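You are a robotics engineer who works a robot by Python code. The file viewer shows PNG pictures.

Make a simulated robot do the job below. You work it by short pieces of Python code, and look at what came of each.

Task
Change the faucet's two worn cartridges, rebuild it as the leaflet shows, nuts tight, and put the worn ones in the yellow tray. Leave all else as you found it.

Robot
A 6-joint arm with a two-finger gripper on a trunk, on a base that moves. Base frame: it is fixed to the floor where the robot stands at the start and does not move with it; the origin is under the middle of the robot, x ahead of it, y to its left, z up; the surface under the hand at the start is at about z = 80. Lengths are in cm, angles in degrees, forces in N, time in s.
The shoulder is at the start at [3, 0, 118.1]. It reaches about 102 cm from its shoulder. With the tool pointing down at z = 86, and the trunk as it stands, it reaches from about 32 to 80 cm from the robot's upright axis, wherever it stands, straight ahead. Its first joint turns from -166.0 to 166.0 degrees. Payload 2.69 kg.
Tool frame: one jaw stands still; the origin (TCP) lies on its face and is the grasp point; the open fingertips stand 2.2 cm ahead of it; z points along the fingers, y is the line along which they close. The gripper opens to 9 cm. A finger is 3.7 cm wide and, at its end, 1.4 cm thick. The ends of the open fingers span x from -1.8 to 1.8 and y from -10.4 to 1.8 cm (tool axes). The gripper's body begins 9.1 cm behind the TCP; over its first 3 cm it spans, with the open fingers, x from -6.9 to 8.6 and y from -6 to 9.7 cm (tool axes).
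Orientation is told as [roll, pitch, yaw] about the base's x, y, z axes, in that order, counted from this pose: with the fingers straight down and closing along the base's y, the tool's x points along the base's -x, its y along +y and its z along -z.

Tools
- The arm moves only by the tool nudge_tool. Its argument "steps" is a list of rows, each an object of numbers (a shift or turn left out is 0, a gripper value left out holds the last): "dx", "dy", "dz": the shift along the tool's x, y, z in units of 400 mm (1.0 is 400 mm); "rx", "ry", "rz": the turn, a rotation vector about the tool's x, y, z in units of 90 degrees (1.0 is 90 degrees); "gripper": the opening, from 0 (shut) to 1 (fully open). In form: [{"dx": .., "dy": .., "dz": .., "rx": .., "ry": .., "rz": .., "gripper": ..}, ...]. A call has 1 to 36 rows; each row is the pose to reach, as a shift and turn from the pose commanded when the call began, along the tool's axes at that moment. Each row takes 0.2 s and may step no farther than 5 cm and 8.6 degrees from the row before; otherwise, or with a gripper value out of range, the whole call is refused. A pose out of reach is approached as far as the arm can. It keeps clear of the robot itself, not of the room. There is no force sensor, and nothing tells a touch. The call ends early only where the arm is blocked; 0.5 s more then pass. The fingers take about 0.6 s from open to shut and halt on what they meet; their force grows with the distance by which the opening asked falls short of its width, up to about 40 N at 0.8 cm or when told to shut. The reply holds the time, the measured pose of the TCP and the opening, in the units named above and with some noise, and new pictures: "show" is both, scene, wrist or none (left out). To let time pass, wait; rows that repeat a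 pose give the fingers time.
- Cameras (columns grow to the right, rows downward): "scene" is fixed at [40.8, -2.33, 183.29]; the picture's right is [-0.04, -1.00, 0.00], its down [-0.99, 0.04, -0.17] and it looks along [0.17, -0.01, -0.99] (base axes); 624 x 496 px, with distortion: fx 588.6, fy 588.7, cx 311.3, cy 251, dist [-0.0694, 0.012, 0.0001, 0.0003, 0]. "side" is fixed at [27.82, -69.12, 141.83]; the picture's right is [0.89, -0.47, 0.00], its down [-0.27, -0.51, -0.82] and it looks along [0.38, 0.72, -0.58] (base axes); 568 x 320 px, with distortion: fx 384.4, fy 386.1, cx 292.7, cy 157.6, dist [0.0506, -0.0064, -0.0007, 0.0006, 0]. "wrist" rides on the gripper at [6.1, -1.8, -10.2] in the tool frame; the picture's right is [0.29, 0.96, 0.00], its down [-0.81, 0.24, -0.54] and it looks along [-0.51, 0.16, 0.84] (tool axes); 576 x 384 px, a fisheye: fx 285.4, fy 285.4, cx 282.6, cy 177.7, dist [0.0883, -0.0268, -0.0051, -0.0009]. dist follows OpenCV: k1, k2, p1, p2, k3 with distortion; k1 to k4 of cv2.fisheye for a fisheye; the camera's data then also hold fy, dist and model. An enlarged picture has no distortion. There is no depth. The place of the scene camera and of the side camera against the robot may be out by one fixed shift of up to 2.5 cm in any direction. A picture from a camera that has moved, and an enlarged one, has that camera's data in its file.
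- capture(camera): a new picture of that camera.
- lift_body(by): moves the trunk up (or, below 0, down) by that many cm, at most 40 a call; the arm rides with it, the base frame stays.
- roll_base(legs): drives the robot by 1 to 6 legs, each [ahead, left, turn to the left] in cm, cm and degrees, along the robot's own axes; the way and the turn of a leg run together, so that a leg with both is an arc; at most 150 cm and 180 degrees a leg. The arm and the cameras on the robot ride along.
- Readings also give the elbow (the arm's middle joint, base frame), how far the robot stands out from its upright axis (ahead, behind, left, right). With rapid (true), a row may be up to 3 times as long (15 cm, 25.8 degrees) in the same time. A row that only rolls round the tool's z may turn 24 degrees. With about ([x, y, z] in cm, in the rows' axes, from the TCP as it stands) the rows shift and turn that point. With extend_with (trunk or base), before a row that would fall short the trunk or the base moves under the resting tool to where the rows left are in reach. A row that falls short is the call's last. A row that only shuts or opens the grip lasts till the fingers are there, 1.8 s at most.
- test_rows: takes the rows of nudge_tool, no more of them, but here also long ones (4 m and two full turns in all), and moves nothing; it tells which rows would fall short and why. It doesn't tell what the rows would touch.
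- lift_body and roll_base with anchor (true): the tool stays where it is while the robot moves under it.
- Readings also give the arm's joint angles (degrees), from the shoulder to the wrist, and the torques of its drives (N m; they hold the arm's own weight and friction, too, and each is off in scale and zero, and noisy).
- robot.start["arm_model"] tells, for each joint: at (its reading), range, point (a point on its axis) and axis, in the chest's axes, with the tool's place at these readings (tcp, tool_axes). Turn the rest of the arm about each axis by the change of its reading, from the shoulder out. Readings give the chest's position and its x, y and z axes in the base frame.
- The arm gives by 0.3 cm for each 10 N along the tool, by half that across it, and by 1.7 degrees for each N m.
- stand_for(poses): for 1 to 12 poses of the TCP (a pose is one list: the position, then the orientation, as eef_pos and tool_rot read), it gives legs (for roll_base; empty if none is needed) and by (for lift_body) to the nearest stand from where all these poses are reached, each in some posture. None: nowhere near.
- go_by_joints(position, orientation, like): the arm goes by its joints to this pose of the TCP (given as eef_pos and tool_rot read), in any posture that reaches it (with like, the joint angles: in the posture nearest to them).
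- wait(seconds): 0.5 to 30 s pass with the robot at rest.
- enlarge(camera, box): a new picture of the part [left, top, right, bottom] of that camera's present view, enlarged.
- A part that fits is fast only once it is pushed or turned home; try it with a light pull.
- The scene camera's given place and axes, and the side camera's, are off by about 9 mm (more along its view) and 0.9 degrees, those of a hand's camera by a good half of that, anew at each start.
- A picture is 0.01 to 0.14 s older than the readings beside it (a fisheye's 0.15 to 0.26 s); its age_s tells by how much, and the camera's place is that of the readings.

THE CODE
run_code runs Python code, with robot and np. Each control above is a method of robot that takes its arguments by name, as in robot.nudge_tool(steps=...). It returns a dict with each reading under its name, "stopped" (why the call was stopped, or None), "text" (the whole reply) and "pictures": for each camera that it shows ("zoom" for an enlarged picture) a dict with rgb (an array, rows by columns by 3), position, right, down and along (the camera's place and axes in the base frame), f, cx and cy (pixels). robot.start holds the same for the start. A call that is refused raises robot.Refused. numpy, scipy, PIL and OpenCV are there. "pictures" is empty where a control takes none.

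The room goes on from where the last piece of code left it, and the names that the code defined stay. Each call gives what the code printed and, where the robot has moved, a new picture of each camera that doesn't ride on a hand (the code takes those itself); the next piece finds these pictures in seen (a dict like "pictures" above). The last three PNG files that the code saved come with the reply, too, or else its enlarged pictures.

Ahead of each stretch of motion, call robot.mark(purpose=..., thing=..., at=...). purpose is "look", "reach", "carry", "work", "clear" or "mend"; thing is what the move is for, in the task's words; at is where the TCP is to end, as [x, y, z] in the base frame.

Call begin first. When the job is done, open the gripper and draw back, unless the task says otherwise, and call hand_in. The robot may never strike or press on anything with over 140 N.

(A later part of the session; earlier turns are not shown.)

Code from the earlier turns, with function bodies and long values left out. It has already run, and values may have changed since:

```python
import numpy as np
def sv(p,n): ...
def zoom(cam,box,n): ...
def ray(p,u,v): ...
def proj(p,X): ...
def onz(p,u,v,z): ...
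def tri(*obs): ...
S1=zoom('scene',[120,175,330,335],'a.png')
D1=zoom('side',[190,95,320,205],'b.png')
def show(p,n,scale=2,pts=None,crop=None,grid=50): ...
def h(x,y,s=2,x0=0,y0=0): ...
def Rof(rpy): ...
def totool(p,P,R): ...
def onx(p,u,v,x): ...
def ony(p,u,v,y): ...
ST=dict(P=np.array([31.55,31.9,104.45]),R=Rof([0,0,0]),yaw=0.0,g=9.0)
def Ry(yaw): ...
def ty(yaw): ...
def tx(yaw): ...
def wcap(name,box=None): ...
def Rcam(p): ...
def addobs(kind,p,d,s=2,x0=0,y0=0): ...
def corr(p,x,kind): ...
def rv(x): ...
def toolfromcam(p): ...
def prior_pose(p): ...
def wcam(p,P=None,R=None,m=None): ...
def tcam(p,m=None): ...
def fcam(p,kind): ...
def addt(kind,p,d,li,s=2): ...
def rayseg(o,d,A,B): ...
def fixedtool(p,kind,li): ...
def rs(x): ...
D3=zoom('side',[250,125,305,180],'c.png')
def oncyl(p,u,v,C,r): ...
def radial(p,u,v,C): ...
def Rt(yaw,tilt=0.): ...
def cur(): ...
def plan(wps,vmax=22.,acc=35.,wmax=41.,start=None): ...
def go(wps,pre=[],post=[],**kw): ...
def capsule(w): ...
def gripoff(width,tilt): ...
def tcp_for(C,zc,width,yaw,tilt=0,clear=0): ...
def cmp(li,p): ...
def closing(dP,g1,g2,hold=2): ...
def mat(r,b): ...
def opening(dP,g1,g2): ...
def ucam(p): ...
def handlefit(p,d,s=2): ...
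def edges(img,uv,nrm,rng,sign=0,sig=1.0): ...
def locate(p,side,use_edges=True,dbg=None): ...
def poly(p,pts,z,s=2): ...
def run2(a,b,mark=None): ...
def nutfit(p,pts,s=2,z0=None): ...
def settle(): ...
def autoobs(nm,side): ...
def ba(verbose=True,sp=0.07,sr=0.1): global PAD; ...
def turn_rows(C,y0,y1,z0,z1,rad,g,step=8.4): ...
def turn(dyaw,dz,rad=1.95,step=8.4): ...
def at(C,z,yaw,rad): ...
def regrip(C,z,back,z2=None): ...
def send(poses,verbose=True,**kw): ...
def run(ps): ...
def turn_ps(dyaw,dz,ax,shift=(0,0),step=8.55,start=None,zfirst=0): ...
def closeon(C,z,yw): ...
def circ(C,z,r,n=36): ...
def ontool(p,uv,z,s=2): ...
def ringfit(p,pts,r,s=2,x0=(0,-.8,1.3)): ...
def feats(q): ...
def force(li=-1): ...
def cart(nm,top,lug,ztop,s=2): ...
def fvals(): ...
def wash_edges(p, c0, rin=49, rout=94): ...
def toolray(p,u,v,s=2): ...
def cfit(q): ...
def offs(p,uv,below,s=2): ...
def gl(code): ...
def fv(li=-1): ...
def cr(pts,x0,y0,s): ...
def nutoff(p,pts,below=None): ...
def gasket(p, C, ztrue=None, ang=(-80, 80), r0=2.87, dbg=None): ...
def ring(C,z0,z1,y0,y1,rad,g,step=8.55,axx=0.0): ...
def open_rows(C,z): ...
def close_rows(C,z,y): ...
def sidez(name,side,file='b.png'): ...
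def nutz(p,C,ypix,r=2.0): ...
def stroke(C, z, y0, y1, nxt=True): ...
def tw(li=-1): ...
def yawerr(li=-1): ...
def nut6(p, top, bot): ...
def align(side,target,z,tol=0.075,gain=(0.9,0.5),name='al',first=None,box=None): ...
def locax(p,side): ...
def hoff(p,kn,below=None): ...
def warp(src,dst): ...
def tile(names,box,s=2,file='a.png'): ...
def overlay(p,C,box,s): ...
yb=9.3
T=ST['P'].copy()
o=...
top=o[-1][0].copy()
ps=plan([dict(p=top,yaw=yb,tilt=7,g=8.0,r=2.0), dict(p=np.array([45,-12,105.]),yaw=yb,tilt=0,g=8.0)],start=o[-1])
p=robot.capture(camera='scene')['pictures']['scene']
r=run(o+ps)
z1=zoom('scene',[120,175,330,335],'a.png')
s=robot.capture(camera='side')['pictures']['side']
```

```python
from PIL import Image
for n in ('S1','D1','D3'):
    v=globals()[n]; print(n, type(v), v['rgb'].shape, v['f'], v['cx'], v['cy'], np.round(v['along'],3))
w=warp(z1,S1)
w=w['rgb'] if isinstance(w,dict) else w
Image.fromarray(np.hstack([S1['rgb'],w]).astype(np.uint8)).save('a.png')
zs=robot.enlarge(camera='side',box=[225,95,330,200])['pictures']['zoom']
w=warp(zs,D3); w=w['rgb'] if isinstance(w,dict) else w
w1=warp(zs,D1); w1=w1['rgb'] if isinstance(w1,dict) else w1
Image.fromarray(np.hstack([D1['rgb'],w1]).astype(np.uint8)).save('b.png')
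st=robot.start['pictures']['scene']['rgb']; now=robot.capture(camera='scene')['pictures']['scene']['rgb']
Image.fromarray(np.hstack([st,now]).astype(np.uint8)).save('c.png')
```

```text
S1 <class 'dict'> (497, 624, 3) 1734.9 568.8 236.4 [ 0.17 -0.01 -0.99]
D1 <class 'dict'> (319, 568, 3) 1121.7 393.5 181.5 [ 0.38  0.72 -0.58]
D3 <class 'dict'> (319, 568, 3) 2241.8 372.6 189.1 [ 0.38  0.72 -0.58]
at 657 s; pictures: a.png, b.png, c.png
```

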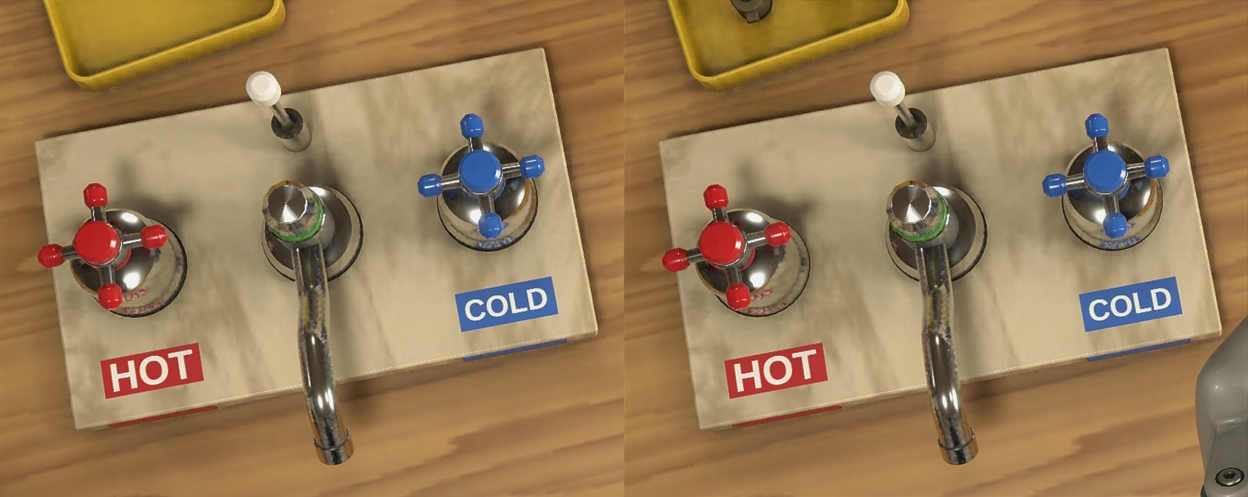

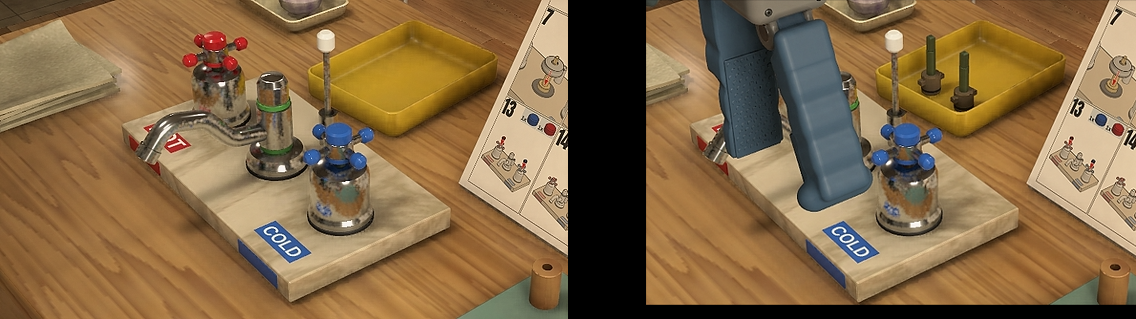

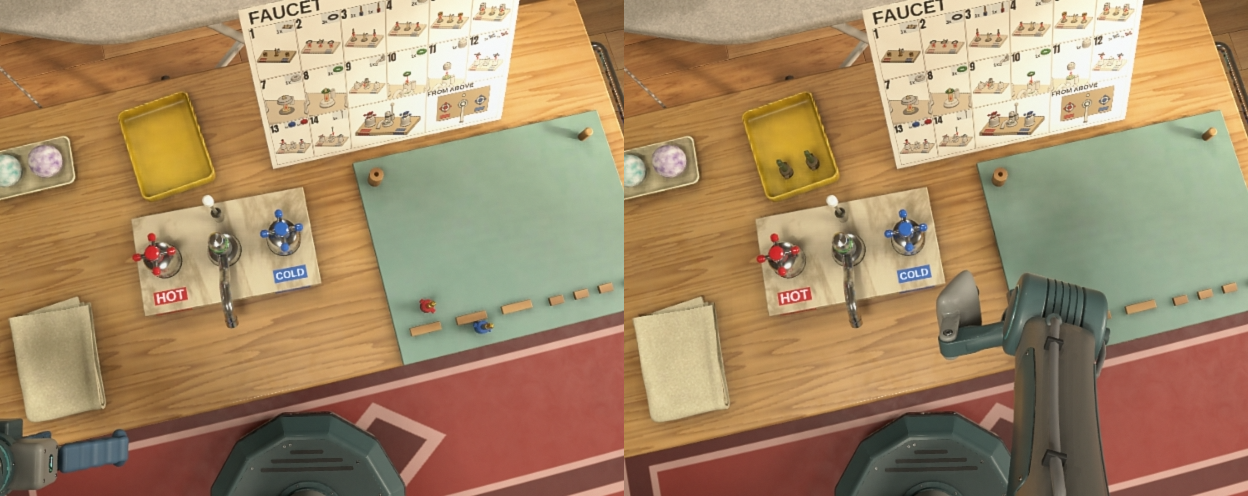

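Request:
hand_in()

```text
Handed in.
```

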